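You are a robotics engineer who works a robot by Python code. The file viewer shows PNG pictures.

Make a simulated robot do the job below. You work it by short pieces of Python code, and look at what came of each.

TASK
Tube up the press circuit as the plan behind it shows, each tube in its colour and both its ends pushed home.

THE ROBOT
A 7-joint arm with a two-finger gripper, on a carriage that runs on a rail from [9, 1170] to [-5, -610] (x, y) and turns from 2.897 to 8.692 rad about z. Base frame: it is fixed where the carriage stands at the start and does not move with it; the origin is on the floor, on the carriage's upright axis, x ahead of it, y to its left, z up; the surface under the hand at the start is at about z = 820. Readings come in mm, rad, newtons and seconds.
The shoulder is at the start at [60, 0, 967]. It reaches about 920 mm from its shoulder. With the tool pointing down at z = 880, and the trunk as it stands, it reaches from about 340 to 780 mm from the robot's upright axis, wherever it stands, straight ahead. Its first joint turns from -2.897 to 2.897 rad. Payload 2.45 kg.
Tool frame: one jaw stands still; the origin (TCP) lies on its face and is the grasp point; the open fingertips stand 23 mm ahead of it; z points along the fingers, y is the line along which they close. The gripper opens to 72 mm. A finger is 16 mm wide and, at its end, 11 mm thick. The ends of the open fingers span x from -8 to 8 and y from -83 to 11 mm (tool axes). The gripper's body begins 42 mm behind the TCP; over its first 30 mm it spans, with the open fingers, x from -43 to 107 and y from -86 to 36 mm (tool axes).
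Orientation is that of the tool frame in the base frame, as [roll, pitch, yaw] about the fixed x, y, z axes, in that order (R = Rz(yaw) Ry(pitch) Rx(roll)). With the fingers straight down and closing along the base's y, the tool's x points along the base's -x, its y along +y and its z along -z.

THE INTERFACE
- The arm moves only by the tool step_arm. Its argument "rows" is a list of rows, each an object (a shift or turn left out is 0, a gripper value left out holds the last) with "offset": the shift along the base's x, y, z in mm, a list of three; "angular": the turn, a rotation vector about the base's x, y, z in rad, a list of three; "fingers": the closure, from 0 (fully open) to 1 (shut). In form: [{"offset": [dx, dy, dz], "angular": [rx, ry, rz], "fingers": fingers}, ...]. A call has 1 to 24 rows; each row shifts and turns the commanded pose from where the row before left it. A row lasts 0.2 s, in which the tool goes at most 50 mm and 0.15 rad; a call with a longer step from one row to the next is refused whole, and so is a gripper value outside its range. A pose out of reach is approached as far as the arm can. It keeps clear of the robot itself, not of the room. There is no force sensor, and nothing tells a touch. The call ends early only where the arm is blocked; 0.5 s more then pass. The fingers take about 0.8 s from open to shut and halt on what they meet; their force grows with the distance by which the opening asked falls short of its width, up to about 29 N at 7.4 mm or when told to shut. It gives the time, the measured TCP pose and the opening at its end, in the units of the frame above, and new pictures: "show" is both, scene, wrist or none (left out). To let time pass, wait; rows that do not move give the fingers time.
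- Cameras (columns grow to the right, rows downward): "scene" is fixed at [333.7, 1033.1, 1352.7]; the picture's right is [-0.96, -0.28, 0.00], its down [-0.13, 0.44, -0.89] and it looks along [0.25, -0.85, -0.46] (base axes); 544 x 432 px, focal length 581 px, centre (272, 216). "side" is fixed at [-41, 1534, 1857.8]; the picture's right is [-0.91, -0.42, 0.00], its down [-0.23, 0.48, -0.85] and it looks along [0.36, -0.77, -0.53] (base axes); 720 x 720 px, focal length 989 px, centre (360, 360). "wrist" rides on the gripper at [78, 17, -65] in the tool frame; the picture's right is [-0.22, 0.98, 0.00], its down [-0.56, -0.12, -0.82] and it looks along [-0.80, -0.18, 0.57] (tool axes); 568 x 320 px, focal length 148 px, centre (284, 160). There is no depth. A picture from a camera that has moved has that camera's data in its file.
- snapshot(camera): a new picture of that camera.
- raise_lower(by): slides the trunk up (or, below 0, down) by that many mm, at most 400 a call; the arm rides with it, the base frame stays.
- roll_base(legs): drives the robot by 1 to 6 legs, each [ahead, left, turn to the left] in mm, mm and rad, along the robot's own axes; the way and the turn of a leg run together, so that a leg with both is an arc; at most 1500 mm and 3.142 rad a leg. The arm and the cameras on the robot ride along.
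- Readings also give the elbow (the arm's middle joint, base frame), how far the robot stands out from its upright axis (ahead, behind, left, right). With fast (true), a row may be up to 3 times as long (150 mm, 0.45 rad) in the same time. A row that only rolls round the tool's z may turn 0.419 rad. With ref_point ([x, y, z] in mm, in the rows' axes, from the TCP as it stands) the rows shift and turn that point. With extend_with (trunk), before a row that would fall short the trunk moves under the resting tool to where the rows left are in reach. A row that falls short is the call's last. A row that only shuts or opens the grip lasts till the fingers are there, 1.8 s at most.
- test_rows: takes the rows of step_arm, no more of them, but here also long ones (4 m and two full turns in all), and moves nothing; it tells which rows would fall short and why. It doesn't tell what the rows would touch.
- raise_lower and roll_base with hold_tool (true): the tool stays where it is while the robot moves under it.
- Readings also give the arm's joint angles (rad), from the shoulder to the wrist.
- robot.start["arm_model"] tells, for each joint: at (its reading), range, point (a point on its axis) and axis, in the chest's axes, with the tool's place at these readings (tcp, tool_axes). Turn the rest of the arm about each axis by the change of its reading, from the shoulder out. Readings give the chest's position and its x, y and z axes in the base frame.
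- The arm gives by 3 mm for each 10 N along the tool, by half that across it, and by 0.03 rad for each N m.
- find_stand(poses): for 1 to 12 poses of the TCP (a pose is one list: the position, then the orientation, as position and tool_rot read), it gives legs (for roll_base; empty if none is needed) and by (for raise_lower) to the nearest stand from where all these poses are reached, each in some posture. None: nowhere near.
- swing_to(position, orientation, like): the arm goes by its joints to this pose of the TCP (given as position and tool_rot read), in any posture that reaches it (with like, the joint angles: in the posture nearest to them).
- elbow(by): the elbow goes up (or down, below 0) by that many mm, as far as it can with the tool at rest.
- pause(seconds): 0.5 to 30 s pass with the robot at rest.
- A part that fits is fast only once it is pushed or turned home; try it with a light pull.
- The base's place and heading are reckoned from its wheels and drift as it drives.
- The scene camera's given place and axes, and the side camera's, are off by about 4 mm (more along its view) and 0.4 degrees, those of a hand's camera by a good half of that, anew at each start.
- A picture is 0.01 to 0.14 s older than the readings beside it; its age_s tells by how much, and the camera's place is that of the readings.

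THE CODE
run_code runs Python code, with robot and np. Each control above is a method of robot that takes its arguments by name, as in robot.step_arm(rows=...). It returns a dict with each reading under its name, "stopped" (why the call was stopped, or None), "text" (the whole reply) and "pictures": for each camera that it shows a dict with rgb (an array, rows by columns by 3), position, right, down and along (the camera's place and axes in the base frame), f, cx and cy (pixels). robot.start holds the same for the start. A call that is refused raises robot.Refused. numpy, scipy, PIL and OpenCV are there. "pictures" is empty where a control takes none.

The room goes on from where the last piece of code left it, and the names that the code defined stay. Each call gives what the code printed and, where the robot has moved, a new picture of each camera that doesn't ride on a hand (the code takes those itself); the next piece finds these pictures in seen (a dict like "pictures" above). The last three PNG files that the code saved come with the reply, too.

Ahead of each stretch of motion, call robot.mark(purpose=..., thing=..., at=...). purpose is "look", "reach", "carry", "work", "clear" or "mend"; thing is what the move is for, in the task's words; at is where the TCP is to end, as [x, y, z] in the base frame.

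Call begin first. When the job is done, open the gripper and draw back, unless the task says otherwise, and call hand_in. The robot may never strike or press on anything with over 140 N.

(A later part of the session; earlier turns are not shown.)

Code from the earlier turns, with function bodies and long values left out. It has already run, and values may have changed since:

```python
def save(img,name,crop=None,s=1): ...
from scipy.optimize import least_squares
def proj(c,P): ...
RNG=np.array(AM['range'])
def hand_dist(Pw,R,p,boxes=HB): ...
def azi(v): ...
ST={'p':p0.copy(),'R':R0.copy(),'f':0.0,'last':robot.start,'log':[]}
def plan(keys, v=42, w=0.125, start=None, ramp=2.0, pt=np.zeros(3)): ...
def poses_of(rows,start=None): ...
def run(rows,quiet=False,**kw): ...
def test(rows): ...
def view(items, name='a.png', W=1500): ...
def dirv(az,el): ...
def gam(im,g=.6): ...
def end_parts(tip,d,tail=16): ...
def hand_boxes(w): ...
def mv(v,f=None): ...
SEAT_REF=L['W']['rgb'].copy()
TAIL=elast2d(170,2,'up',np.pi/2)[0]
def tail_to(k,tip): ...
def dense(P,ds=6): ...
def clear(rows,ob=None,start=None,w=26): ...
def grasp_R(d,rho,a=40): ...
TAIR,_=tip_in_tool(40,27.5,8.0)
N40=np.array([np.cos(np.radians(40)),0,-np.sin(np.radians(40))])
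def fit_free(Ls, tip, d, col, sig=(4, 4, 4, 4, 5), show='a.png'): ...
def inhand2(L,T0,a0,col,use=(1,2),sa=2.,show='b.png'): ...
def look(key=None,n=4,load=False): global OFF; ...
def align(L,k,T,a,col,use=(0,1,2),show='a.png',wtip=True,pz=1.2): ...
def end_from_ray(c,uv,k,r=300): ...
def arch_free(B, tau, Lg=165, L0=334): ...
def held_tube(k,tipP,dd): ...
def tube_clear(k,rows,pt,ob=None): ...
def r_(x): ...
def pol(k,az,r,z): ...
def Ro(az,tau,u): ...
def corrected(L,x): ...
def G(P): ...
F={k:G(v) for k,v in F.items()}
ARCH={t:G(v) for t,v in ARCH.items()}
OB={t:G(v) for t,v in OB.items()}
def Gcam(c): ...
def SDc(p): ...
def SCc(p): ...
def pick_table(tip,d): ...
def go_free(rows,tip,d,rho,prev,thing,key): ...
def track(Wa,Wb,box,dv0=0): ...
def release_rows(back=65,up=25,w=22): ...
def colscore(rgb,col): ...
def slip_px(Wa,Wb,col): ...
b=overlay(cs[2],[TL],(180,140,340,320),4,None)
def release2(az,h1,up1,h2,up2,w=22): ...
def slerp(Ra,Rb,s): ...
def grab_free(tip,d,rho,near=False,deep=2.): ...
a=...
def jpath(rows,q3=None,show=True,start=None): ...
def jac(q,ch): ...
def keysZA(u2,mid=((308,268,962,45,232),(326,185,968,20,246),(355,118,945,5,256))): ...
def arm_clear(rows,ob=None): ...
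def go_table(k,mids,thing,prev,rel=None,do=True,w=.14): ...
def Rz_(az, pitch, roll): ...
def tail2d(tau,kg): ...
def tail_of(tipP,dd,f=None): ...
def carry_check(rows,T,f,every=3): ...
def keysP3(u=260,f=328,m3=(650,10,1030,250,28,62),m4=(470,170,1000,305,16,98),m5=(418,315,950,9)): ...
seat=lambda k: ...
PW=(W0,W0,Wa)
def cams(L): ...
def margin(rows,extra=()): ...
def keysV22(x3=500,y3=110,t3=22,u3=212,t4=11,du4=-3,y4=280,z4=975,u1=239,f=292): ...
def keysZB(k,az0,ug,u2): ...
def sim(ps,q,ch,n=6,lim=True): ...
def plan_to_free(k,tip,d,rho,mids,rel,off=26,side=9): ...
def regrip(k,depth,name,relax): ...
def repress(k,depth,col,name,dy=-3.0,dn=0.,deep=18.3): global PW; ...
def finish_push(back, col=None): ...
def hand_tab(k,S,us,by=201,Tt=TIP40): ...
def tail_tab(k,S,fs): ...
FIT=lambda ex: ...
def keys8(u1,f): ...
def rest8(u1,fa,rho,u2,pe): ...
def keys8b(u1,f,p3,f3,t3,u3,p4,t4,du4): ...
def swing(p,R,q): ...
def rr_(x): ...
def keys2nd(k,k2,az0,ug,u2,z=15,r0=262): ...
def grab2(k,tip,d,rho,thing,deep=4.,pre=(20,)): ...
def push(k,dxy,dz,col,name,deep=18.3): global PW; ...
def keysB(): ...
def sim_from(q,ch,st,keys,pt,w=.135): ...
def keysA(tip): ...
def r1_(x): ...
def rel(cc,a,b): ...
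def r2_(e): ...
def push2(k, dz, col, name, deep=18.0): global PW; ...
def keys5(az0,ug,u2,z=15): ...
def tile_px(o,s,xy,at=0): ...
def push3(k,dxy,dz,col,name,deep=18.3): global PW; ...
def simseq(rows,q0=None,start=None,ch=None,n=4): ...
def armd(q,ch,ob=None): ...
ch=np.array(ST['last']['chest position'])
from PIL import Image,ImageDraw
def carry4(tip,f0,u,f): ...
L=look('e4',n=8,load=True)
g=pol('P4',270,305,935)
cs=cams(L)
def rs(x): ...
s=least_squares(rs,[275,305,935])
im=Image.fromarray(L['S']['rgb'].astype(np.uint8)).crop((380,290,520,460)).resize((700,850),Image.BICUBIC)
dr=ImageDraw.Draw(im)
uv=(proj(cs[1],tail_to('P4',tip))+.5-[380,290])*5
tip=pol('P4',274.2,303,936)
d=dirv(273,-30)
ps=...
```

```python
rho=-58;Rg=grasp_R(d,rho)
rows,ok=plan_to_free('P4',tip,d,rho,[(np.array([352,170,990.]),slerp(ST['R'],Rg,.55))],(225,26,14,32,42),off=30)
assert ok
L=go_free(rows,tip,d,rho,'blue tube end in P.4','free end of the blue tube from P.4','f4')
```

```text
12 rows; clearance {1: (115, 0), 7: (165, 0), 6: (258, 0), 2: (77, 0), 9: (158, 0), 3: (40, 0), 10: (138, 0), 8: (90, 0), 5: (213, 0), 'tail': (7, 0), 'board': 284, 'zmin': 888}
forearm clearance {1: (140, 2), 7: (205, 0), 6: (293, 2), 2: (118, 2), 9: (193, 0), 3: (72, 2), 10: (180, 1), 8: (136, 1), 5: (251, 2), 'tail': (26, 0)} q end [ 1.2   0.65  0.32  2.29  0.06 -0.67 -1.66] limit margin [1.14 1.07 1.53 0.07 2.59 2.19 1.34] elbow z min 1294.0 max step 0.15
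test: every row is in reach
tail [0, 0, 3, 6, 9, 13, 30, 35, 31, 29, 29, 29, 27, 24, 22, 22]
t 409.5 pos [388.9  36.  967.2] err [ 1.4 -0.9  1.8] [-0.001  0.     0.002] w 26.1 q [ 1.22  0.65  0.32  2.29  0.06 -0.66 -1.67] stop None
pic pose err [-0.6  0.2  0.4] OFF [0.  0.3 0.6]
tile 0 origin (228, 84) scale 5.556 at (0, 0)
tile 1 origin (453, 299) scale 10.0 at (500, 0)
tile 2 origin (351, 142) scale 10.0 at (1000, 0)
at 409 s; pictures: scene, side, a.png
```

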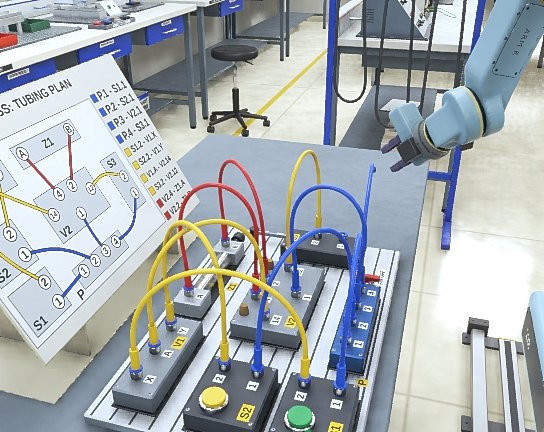

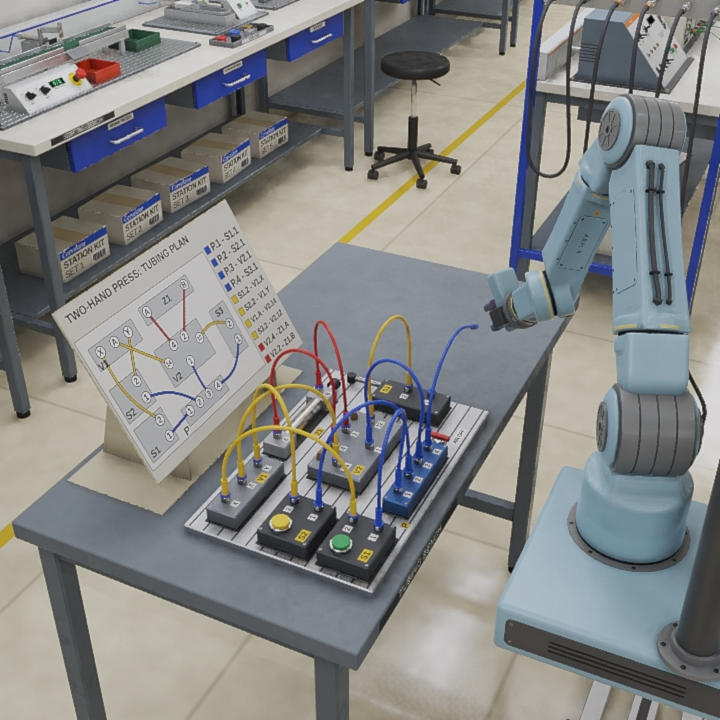

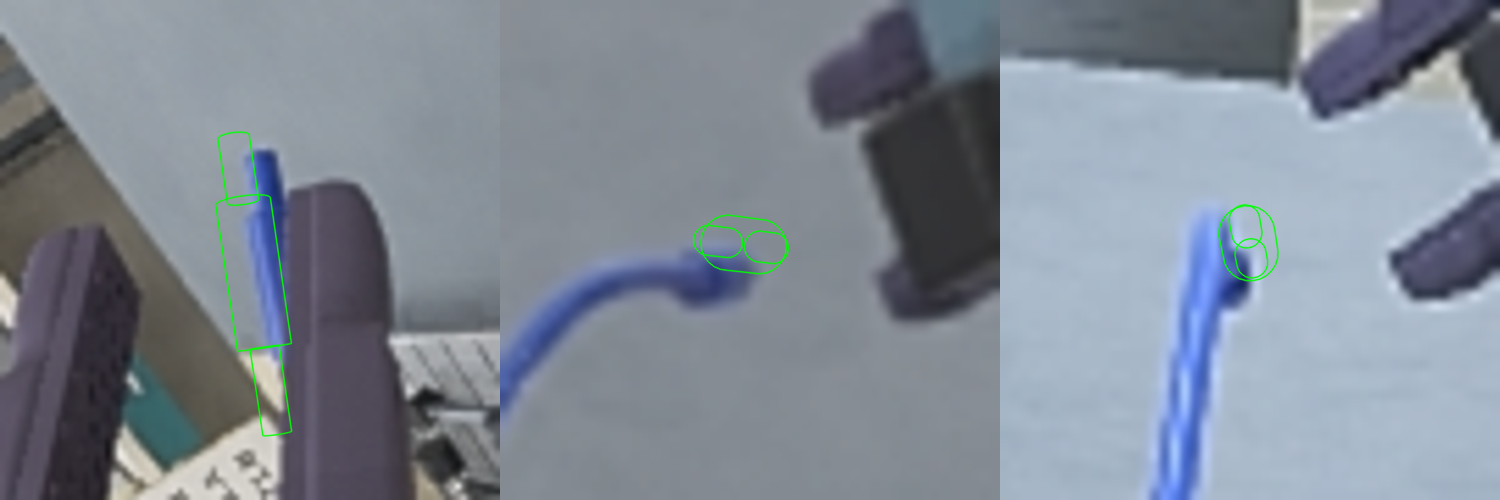

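```python
L=look('f4',n=6);cs=cams(L)
uvw=tile_px((228,84),5.556,(262,153))-.5
uvs=tile_px((453,299),10,(718,279),500)-.5;uvc=tile_px((351,142),10,(1224,270),1000)-.5
def rs(x):
    t=x[:3];dd=dirv(275,-30);P=t-20*dd
    return np.r_[(proj(cs[0],t)[0]-uvw)/.6,(proj(cs[1],P)[0]-uvs)/.7,(proj(cs[2],P)[0]-uvc)/.7]
s=least_squares(rs,tip);print(s.x,s.fun.round(1))
t2,d2=fit_free([(L,0),(L,1)],s.x,dirv(275,-30),'B',sig=(2,2,2,1.5,2.5),show=None)
view([(c,t2-20*d2,h,end_parts(t2,d2)) for c,h in zip(cs,(40,22,22))]);print(azi(t2-F['P4']))
```

```text
pic pose err [-0.6  0.2  0.4] OFF [0.1 0.1 0.7]
[438.52001601  14.5906791  931.40376226] [-0.6  0.2  0.5 -0.3  0.   1.6]
end [438.6  15.5 931.6 275.7 -28.6] sd [0.5  0.18 0.24 1.52 0.53] rms 0.22
tile 0 origin (238, 91) scale 6.25 at (0, 0)
tile 1 origin (452, 305) scale 11.364 at (500, 0)
tile 2 origin (351, 148) scale 11.364 at (1000, 0)
275.2889049528422
at 409 s; pictures: a.png
```

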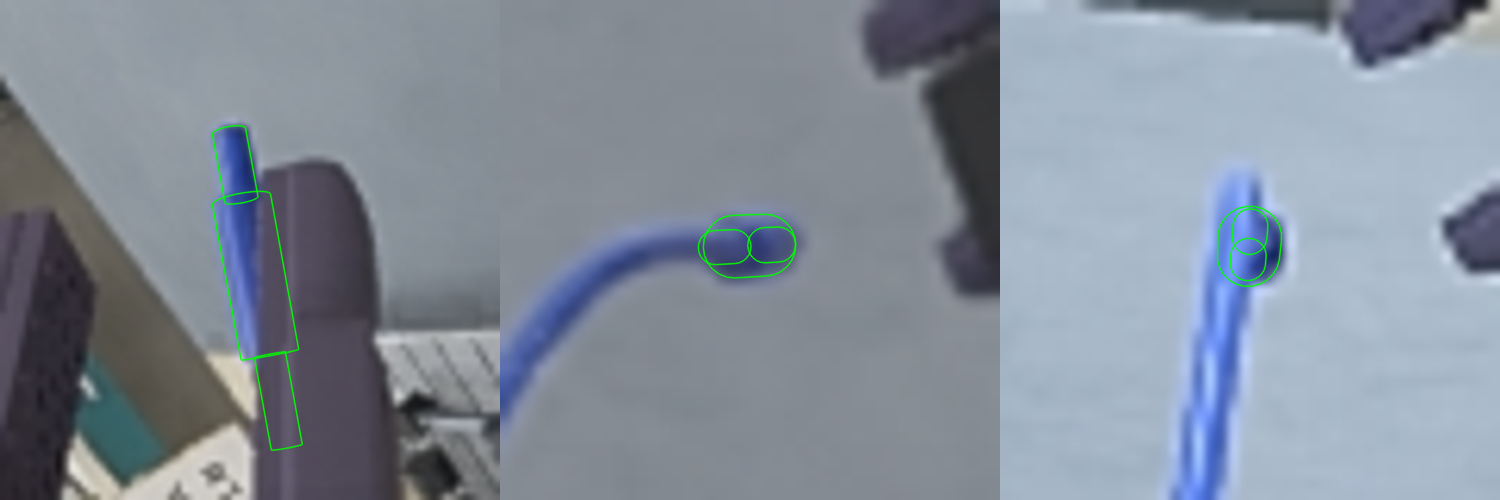

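```python
tip,d=t2,dirv(274.5,-29)
Rg=grab2('P4',tip,d,rho,'free end of the blue tube from P.4')
L=look('g4b',n=3)
T1,nn=inhand2(L,TAIR+4*N40,40,'B',use=())
for u2 in(212,222):
    rr=plan(keys2nd('P4','S31',azi(d),azi(d)+rho,u2),pt=T1,ramp=2.3);print(u2);clear(rr+[mv([0,0,-26])],w=10);arm_clear(rr);clear(rr,ob={'fit':FIT(['S31'])},w=10)
tube_clear('P4',rr,T1)
```

```text
4 rows; clearance {1: (252, 3), 7: (307, 3), 6: (401, 3), 2: (236, 3), 9: (282, 3), 3: (185, 3), 10: (245, 3), 8: (101, 3), 5: (368, 3), 'tail': (2, 3), 'board': 295, 'zmin': 925}
t 411.2 pos [426.2  50.1 950.9] err [1.2 0.5 1. ] [ 0.004  0.002 -0.002] w 9.1 q [ 1.09  0.71  0.29  2.25  0.15 -0.7  -1.69] stop None
pic pose err [ 1.1 -0.2  0.3] OFF [0.4 0.1 0.7]
wrist tip px [269.24  96.83] [-0.02  0.8 ] 0.2
wrist only: along, depth [-0.92  0.46] [18.63 -4.6  35.35]
tile 0 origin (245, 93) scale 12.5 at (0, 0)
212
13 rows; clearance {1: (231, 12), 7: (229, 12), 6: (329, 12), 2: (198, 12), 9: (199, 11), 3: (157, 12), 10: (161, 12), 8: (23, 11), 5: (330, 12), 'board': 224, 'zmin': 878}
forearm clearance {1: (254, 11), 7: (277, 11), 6: (374, 10), 2: (228, 11), 9: (245, 11), 3: (178, 11), 10: (210, 11), 8: (81, 11), 5: (361, 11)} q end [ 1.48  0.98  0.88  2.1  -0.07  0.23 -1.52] limit margin [1.32 1.08 1.63 0.32 2.73 2.19 1.32] elbow z min 1298.0 max step 0.17
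12 rows; clearance {'fit': (40, 11), 'board': 237, 'zmin': 904}
222
13 rows; clearance {1: (237, 12), 7: (230, 12), 6: (331, 12), 2: (204, 12), 9: (201, 11), 3: (162, 12), 10: (163, 12), 8: (21, 10), 5: (332, 12), 'board': 223, 'zmin': 878}
forearm clearance {1: (265, 11), 7: (284, 11), 6: (380, 10), 2: (239, 11), 9: (250, 11), 3: (189, 11), 10: (213, 11), 8: (78, 11), 5: (371, 11)} q end [ 1.47  1.    0.88  2.03 -0.14  0.42 -1.68] limit margin [1.33 1.06 1.64 0.32 2.7  2.19 1.32] elbow z min 1290.0 max step 0.19
12 rows; clearance {'fit': (38, 11), 'board': 236, 'zmin': 904}
   {1: 112, 7: 147, 6: 244, 2: 73, 9: 147, 3: 33, 10: 137, 8: 79, 5: 208, 'top': 1007}
   {1: 112, 7: 147, 6: 244, 2: 73, 9: 146, 3: 33, 10: 137, 8: 81, 5: 208, 'top': 1029}
   {1: 112, 7: 147, 6: 244, 2: 73, 9: 146, 3: 33, 10: 137, 8: 82, 5: 208, 'top': 1046}
   {1: 110, 7: 147, 6: 244, 2: 73, 9: 145, 3: 33, 10: 137, 8: 74, 5: 208, 'top': 1059}
   {1: 108, 7: 147, 6: 243, 2: 73, 9: 144, 3: 33, 10: 137, 8: 47, 5: 208, 'top': 1063}
   {1: 108, 7: 147, 6: 243, 2: 73, 9: 144, 3: 33, 10: 137, 8: 37, 5: 208, 'top': 1045}
   {1: 109, 7: 147, 6: 244, 2: 73, 9: 144, 3: 33, 10: 137, 8: 37, 5: 208, 'top': 1041}
at 411 s; pictures: scene, side, b.png
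```

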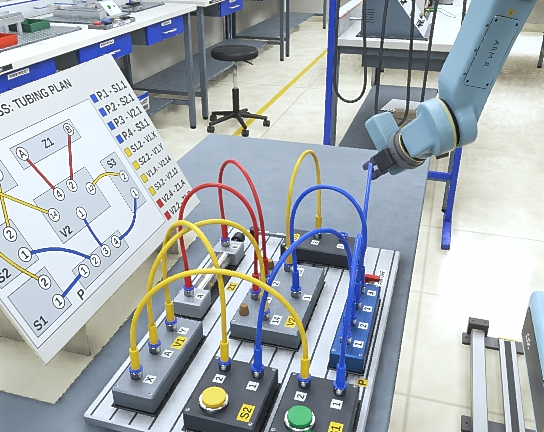

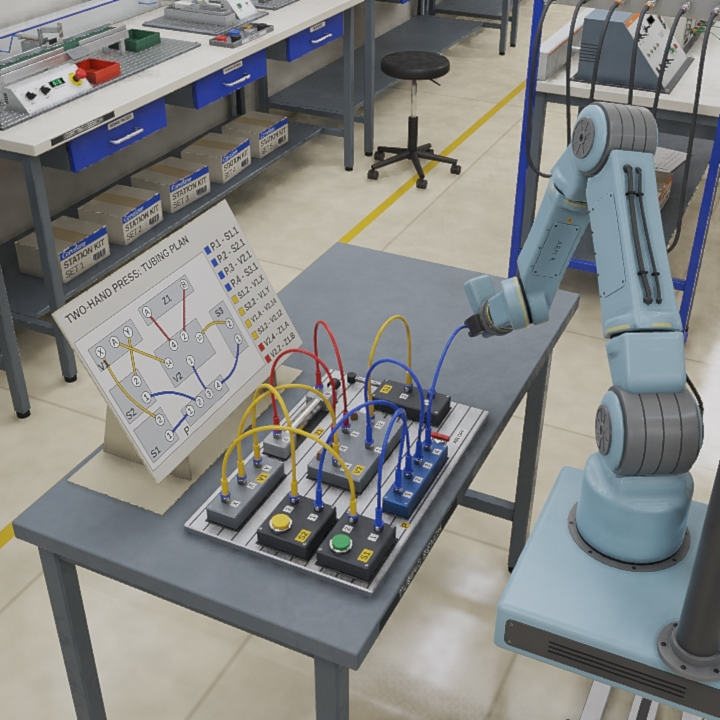

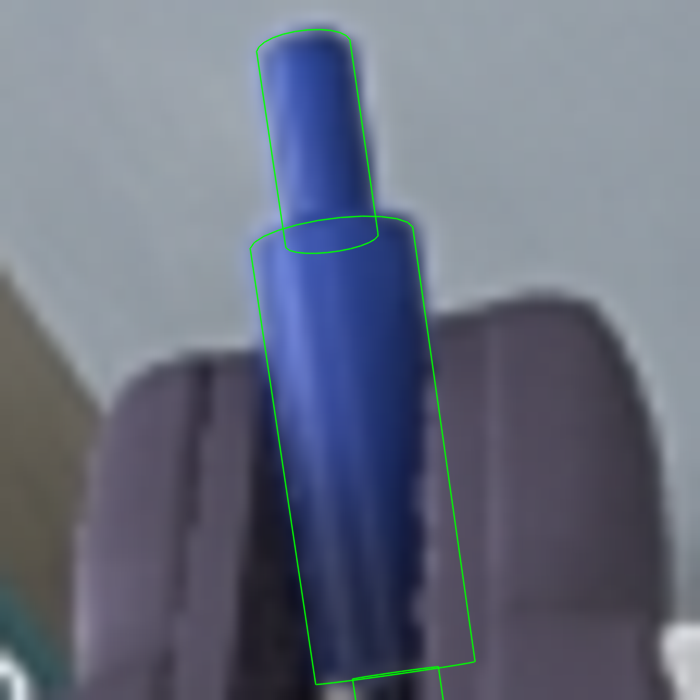

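```python
u2=213
rr=plan(keys2nd('P4','S31',azi(d),azi(d)+rho,u2,z=13),pt=T1,ramp=2.3);assert 'every' in test(rr)
robot.mark(purpose='carry',thing='blue tube end to S3.1',at=list(map(float,poses_of(rr)[-1][0])))
run(rr)
L=look('h4b',n=8)
T2,nn=inhand2(L,T1,40,'B',use=(1,2))
T=T1.copy();A_=40
out=align(L,'S31',T,A_,'B',use=(0,1,2));print(out)
```

```text
test: every row is in reach
t 414.0 pos [453.9 169.  928.4] err [0.5 1.  2. ] [ 0.005 -0.003  0.001] w 8.9 q [ 1.49  0.99  0.89  2.1  -0.1   0.25 -1.51] stop None
pic pose err [0.8 2.1 0.8] OFF [0.4 0.4 0.9]
wrist tip px [269.32  96.64] [-0.07 -0.11] 0.27
wrist only: along, depth [0.05 0.19] [18.81 -4.5  35.27]
cam 1 depth, angle, along [-2.59  0.97 29.07] [0.62 1.37 0.8 ] 2.25
cam 2 depth, angle, along [-1.97 -0.63 -0.08] [0.3  2.02 0.39] 0.33
tile 0 origin (245, 93) scale 8.929 at (0, 0)
tile 1 origin (408, 368) scale 11.364 at (500, 0)
tile 2 origin (315, 190) scale 8.929 at (1000, 0)
cam 0 cap shift [0.89 0.52] 0.6 tip shift [ 0.02 -0.13] [0.05 0.1 ] 0.27
cam 1 cap shift [0. 0.] 0.0 tip shift [-3.16  2.77] [0.24 0.64] 0.7
cam 2 cap shift [0. 0.] 0.0 tip shift [-1.58  0.1 ] [0.19 0.37] 0.33
correction [-2.18 -0.08  1.67] sd [0.24 0.21 0.32] res [ 0.4  0.  -2.4  2.   1.7 -1.4] tip->hole [ -2.35  -1.02 -11.77]
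tile 0 origin (237, 59) scale 8.333 at (0, 0)
tile 1 origin (412, 367) scale 12.5 at (500, 0)
tile 2 origin (318, 204) scale 9.615 at (1000, 0)
[ -2.34510271  -1.01542343 -11.76618098]
at 414 s; pictures: scene, side, b.png, a.png
```

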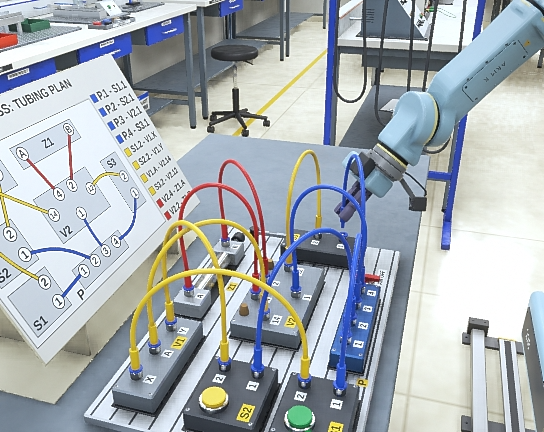

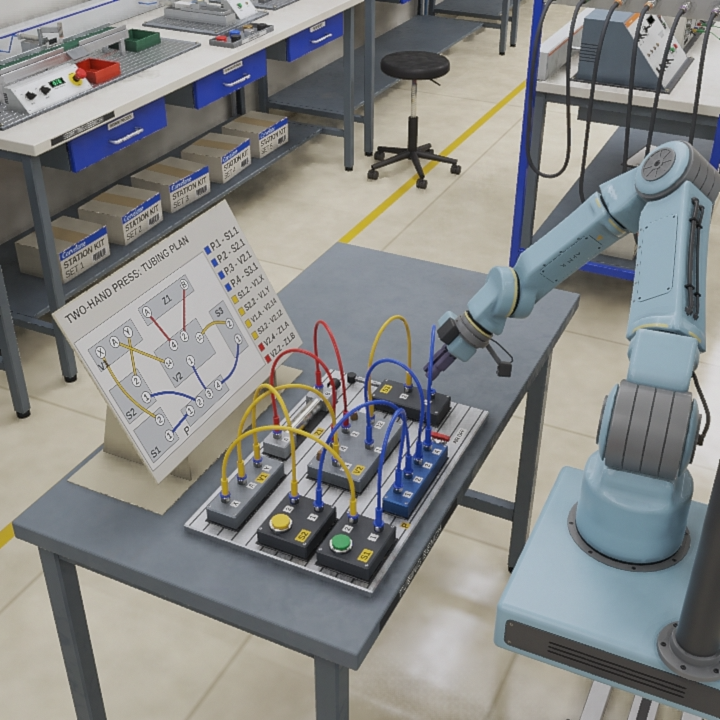

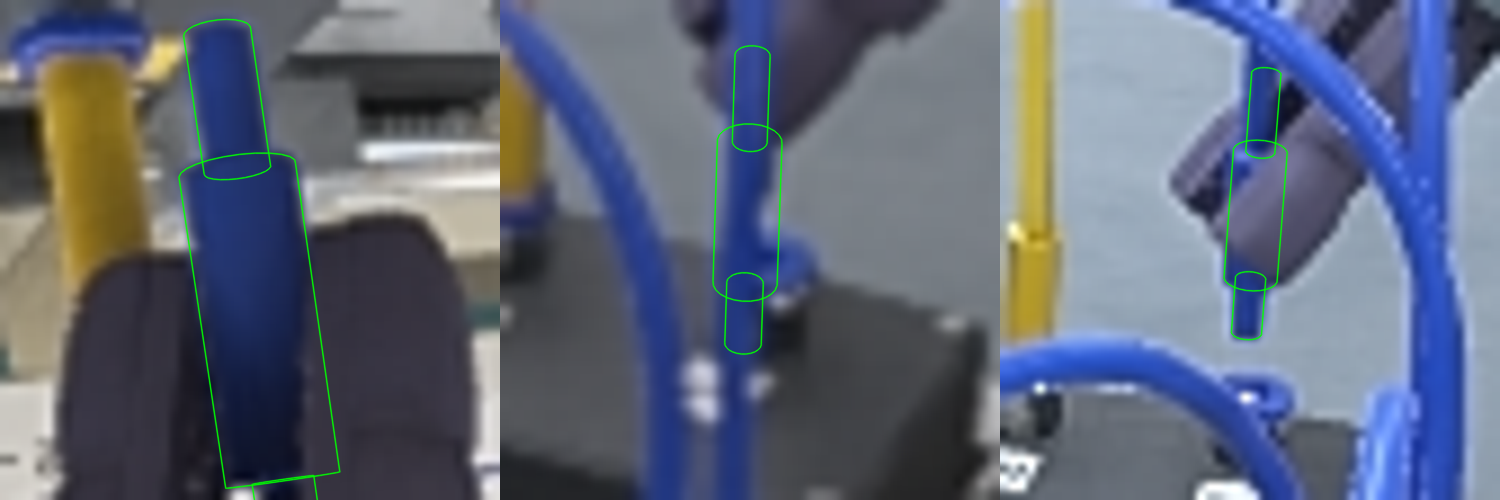

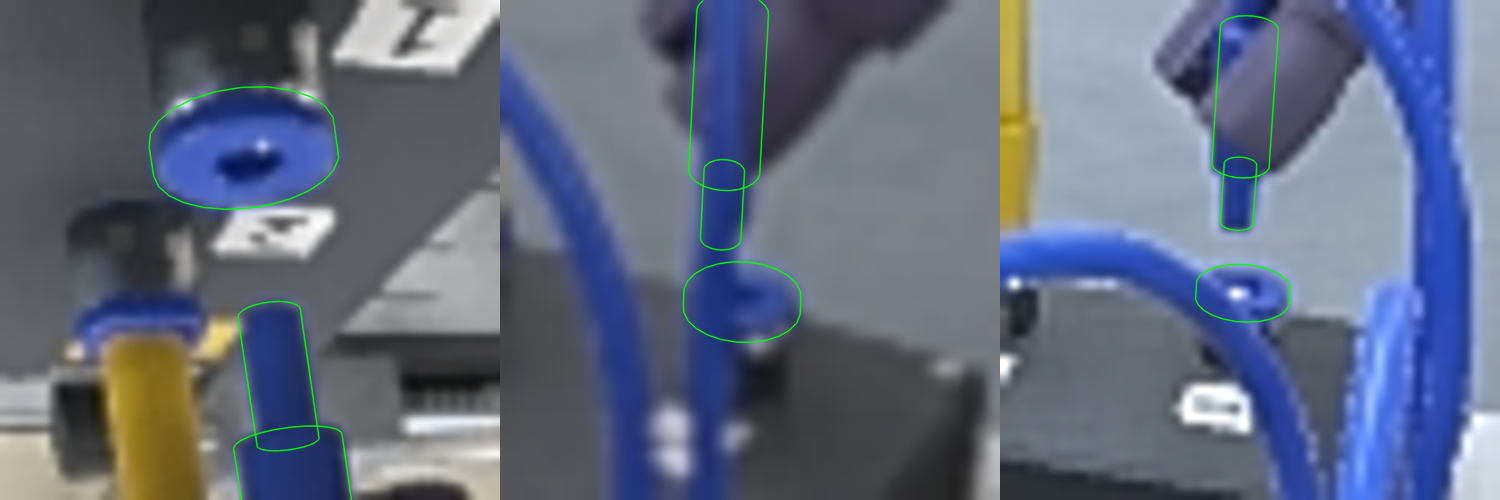

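```python
out=align(L,'S31',T,A_,'B',use=(0,2));print(out)
```

```text
cam 0 cap shift [0.89 0.52] 0.6 tip shift [ 0.02 -0.13] [0.05 0.1 ] 0.27
cam 2 cap shift [0. 0.] 0.0 tip shift [-1.58  0.1 ] [0.19 0.37] 0.33
correction [-1.43  0.29  1.17] sd [0.32 0.23 0.35] res [-0.   0.4 -0.5 -0.7] tip->hole [ -1.6   -0.64 -12.26]
tile 0 origin (237, 59) scale 11.667 at (0, 0)
tile 1 origin (318, 204) scale 13.462 at (700, 0)
[ -1.59761731  -0.64495399 -12.25748186]
at 414 s; pictures: a.png
```

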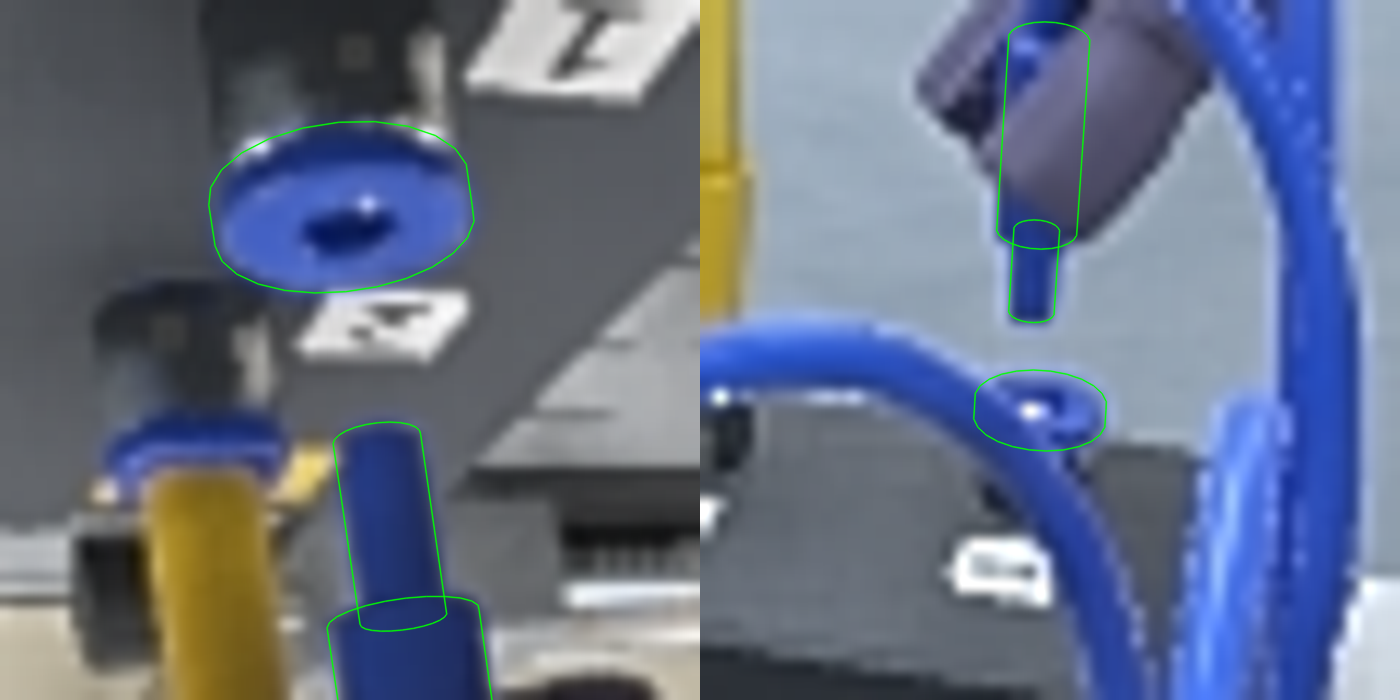

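```python
OFF=L['pose'][0]-ST['p']
push('S31',(-1.5,-.6),12.4,'B','the blue tube in S3.1')
```

```text
t 415.5 pos [453.8 168.6 910.5] err [1.9 1.2 3.5] [ 0.005 -0.005  0.002] w 8.9 q [ 1.48  1.03  0.87  2.09 -0.11  0.22 -1.52] stop None
depth after 7 mm: 4.6
pressed: depth 11.6 give 6.7 slip px -0.6 None 8.9
creep px 0.3 w 8.9
t 417.7 pos [452.5 168.2 904.3] err [ 0.6  0.8 -1.5] [ 0.008 -0.002  0.001] w 8.9 q [ 1.48  1.04  0.86  2.09 -0.12  0.22 -1.52] stop None
pulled: collar moved px (array([ 0.  , -0.11]), 0.956)
at 418 s; pictures: scene, side, b.png
```

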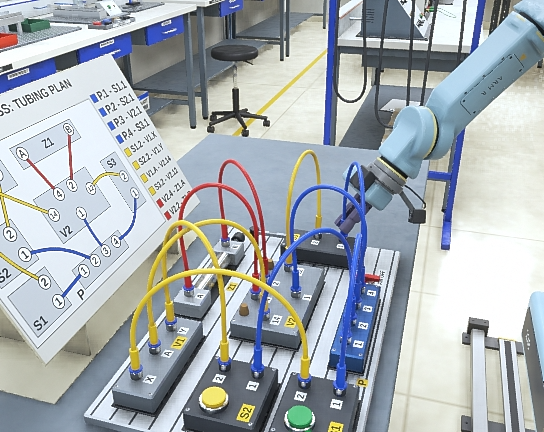

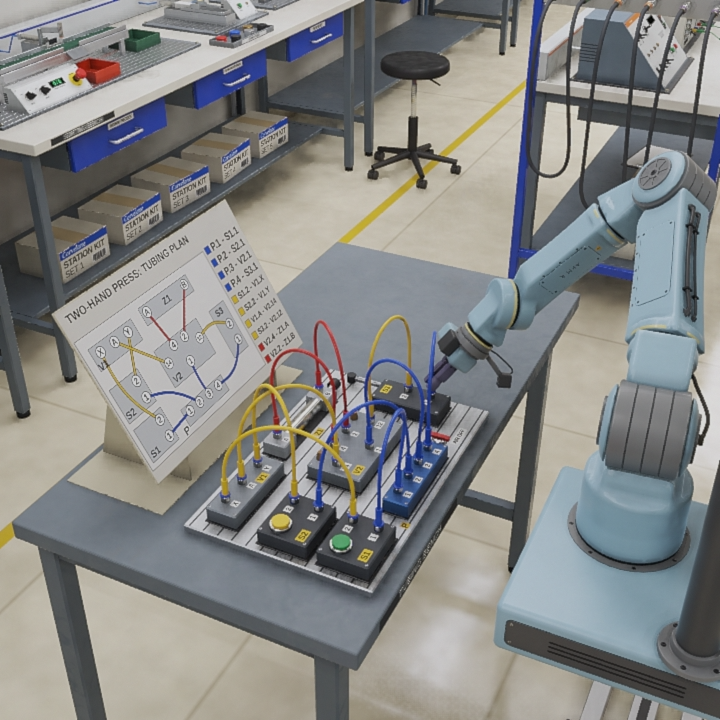

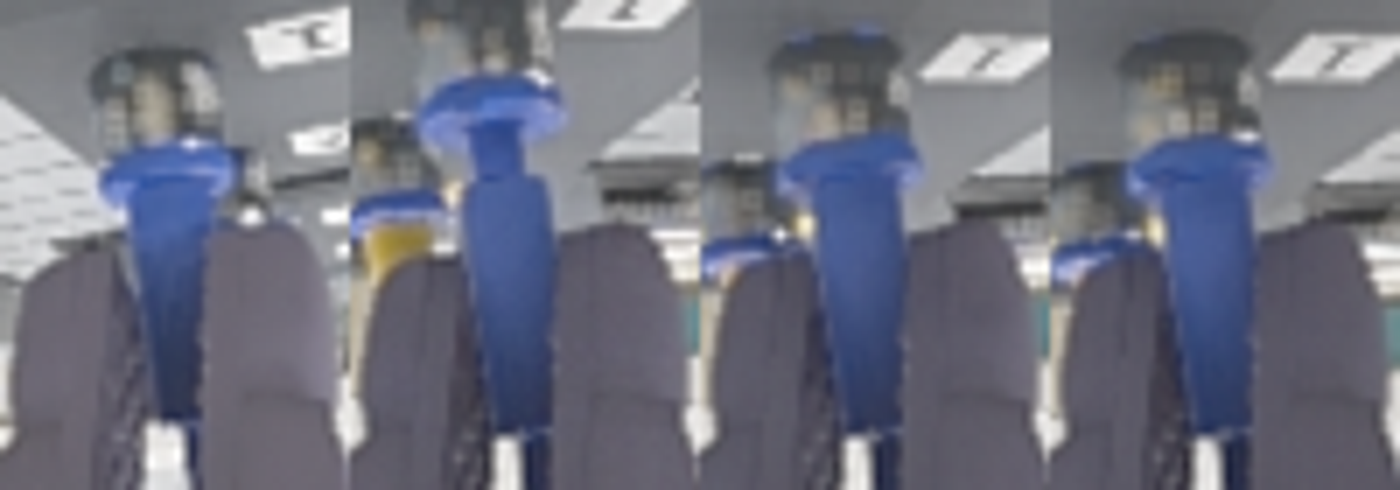

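```python
OB[4]=dense(ARCH[4])
L=look('fin0',n=12,load=True)
def sheet(L,i,name,h=17,ov=True):
    c=cams(L)[i];rgb=(L['S'] if i==1 else L['C'])['rgb'];S_=290;ks=list(F)
    out=Image.new('RGB',(S_*5,S_*4))
    for n,k in enumerate(ks):
        ctr=proj(c,F[k]+[0,0,10])[0];hh=int(np.clip(np.linalg.norm(proj(c,F[k]+[0,0,30])[0]-proj(c,F[k])[0])*1.15,14,32));o=np.round(ctr).astype(int)-hh;sc=S_/(2*hh)
        im=Image.fromarray(np.clip(gam(rgb),0,255).astype(np.uint8)).crop((o[0],o[1],o[0]+2*hh,o[1]+2*hh)).resize((S_,S_),Image.BICUBIC);dr=ImageDraw.Draw(im)
        if ov:
            for z in(0,24.5):
                for sx in(-1,1):
                    a=(proj(c,F[k]+[0,0,z]+np.array(c['right'])*sx*10)[0]+.5-o)*sc;b=(proj(c,F[k]+[0,0,z]+np.array(c['right'])*sx*15)[0]+.5-o)*sc;dr.line([*a,*b],fill=(0,255,0))
        dr.text((4,4),k,fill=(255,255,0));out.paste(im,(n%5*S_,n//5*S_))
    out.save(name)
sheet(L,2,'a.png');sheet(L,1,'b.png')
```

```text
pic pose err [-0.5  1.5 -1.6] OFF [0.5 1.  1.1]
at 418 s; pictures: a.png, b.png
```

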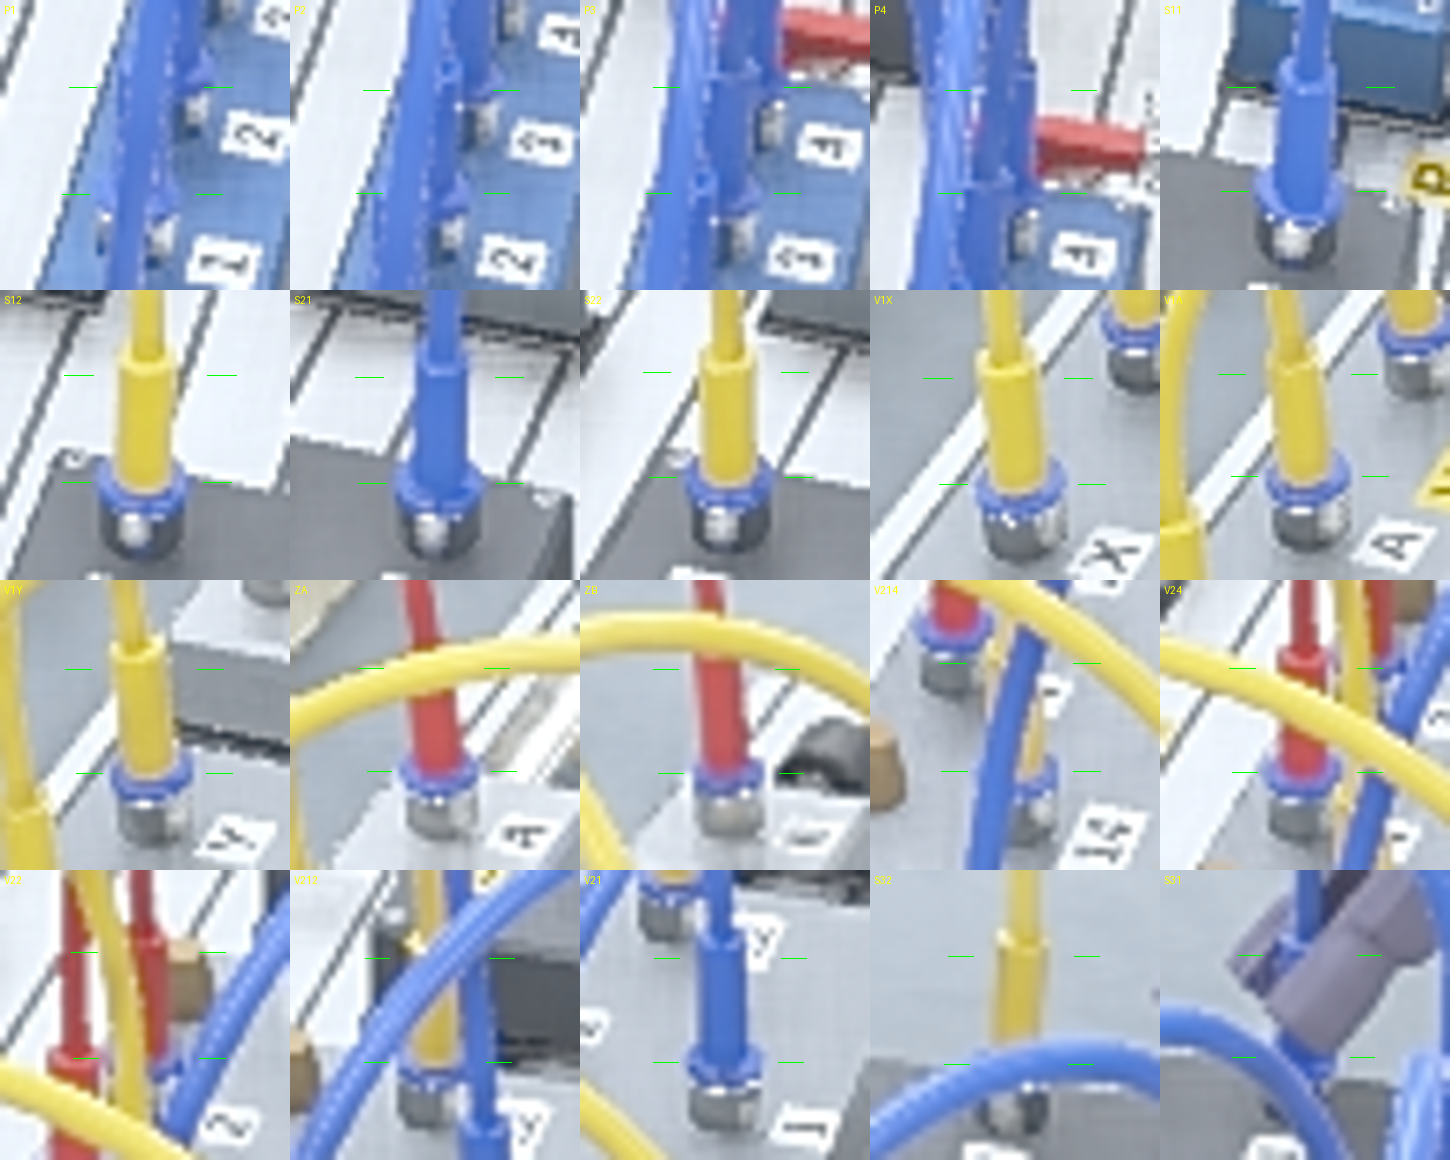

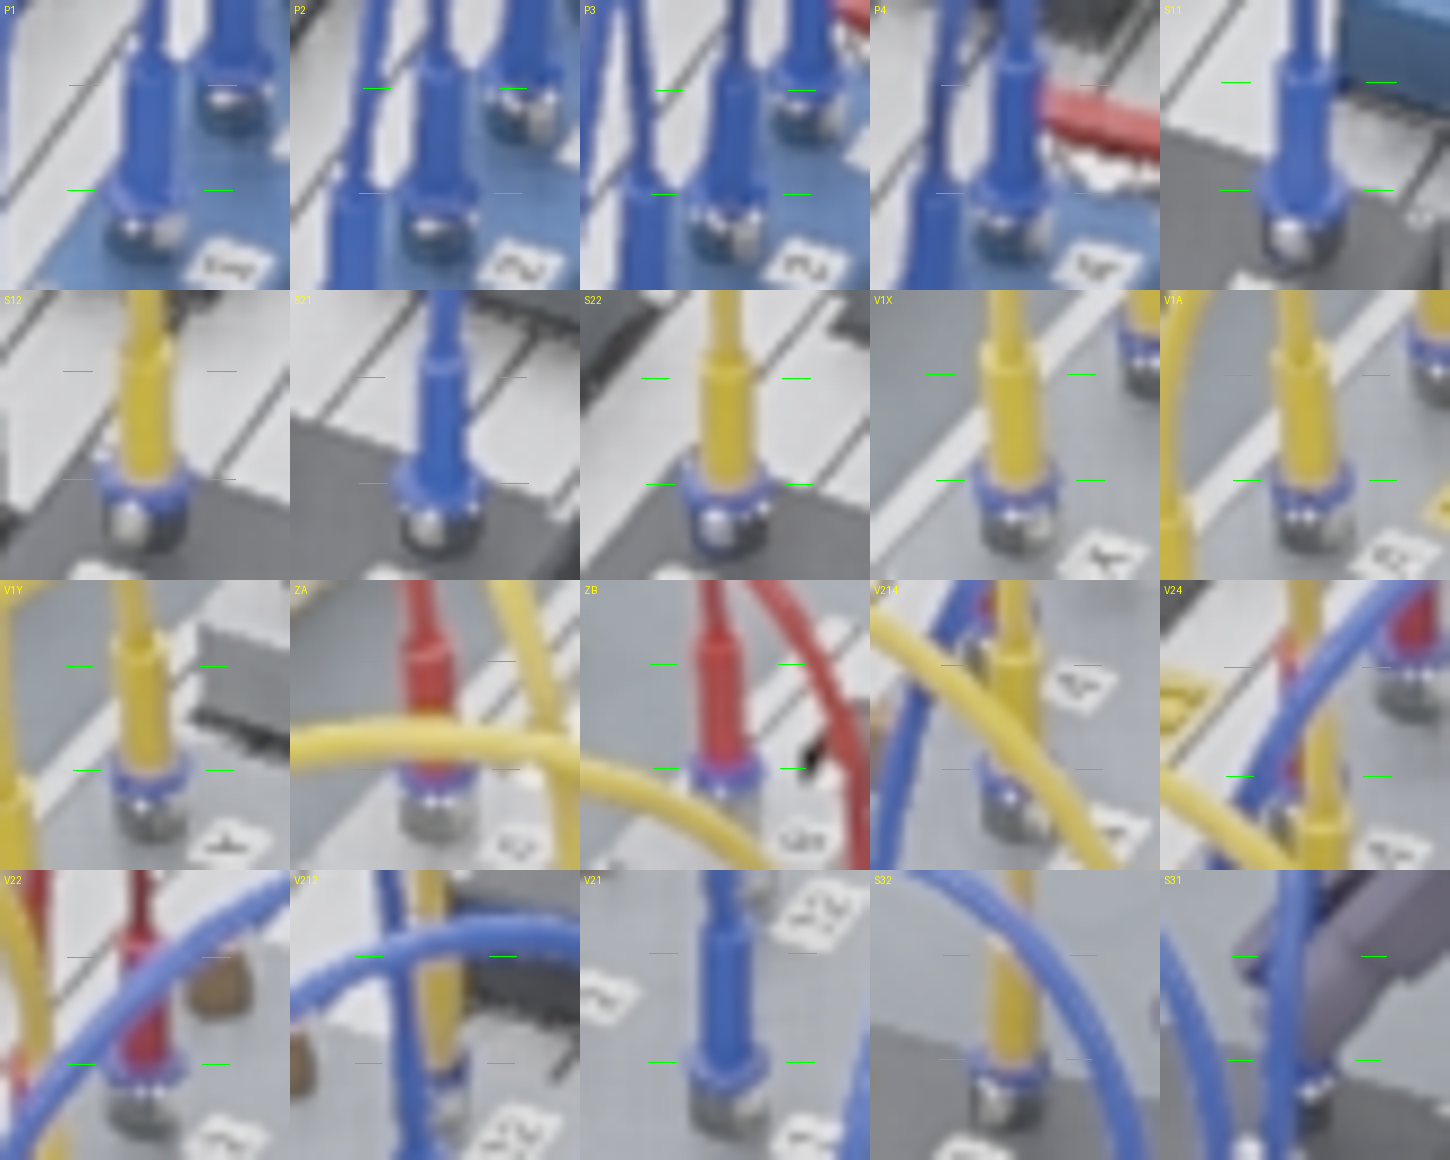

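```python
rws,st,keys=release2(213,26,14,30,45)
keys+=[(np.array([355,85,1040.]),ST['R'],0.)]
rows=rws+plan(keys,start=st);clear(rows[4:],start=poses_of(rows[:4])[-1],w=24);arm_clear(rows)
ps=poses_of(rows);print([(round(r['fingers'],2),int(min(hand_dist(P,R,p,hand_boxes(72*(1-r['fingers']))).min() for P in OB.values())-3)) for r,(p,R) in zip(rows,ps)])
assert 'every' in test(rows)
robot.mark(purpose='clear',thing='blue tube end in S3.1; draw back from the finished circuit',at=list(map(float,ps[-1][0])))
run(rows)
L=look('fin1',n=12)
a=Image.fromarray(np.clip(L['C']['rgb'],0,255).astype(np.uint8)).crop((0,50,410,432)).resize((1435,1337),Image.LANCZOS);a.save('a.png')
b=Image.fromarray(np.clip(gam(L['S']['rgb']),0,255).astype(np.uint8)).crop((45,195,495,600)).resize((1440,1296),Image.LANCZOS);b.save('b.png')
save(gam(L['W']['rgb']),'c.png',s=2.5) if False else Image.fromarray(np.clip(gam(L['W']['rgb']),0,255).astype(np.uint8)).resize((1420,800),Image.LANCZOS).save('c.png')
```

```text
6 rows; clearance {1: (237, 0), 7: (241, 0), 6: (344, 0), 2: (205, 0), 9: (214, 0), 3: (163, 0), 10: (177, 0), 8: (40, 0), 5: (338, 0), 4: (8, 0), 'board': 237, 'zmin': 888}
forearm clearance {1: (251, 2), 7: (274, 2), 6: (376, 2), 2: (223, 2), 9: (243, 2), 3: (177, 2), 10: (210, 2), 8: (79, 1), 5: (357, 2), 4: (40, 0)} q end [ 1.88  0.82  1.09  2.02 -0.2   0.75 -1.73] limit margin [0.98 1.02 1.47 0.43 2.66 2.12 1.27] elbow z min 1277.0 max step 0.13
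Traceback (most recent call last):
  File "code226", line 4, in <module>
    ps=poses_of(rows);print([(round(r['fingers'],2),int(min(hand_dist(P,R,p,hand_boxes(72*(1-r['fingers']))).min() for P in OB.values())-3)) for r,(p,R) in zip(rows,ps)])
                                    ~^^^^^^^^^^^
KeyError: 'fingers'
at 418 s; pictures: none, as the robot has not moved
```

```python
ff=ST['f'];o_=[]
for r,(p,R) in zip(rows,ps):
    ff=r.get('fingers',ff);o_.append((round(ff,2),int(min(hand_dist(P,R,p,hand_boxes(max(10,72*(1-ff)))).min() for P in OB.values())-3)))
print(o_)
assert 'every' in test(rows) and min(x[1] for x in o_[4:])>4
robot.mark(purpose='clear',thing='blue tube end in S3.1; draw back from the finished circuit',at=list(map(float,ps[-1][0])))
run(rows)
L=look('fin1',n=12)
Image.fromarray(np.clip(L['C']['rgb'],0,255).astype(np.uint8)).crop((0,50,410,432)).resize((1435,1337),Image.LANCZOS).save('a.png')
Image.fromarray(np.clip(gam(L['S']['rgb']),0,255).astype(np.uint8)).crop((45,195,495,600)).resize((1440,1296),Image.LANCZOS).save('b.png')
Image.fromarray(np.clip(gam(L['W']['rgb']),0,255).astype(np.uint8)).resize((1420,800),Image.LANCZOS).save('c.png')
```

```text
[(1.0, 1), (0.69, 2), (0.69, 5), (0.69, 6), (0.69, 20), (0.67, 45), (0.45, 70), (0.22, 95), (0.06, 115), (0.0, 122)]
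test: every row is in reach
t 420.5 pos [ 355.3   86.3 1039. ] err [ 0.3  1.3 -1. ] [-0.001 -0.003 -0.001] w 71.6 q [ 1.87  0.8   1.05  2.02 -0.15  0.74 -1.78] stop None
pic pose err [-0.3  1.7 -0.4] OFF [0.4 0.6 0.6]
at 421 s; pictures: scene, side, a.png, b.png, c.png
```

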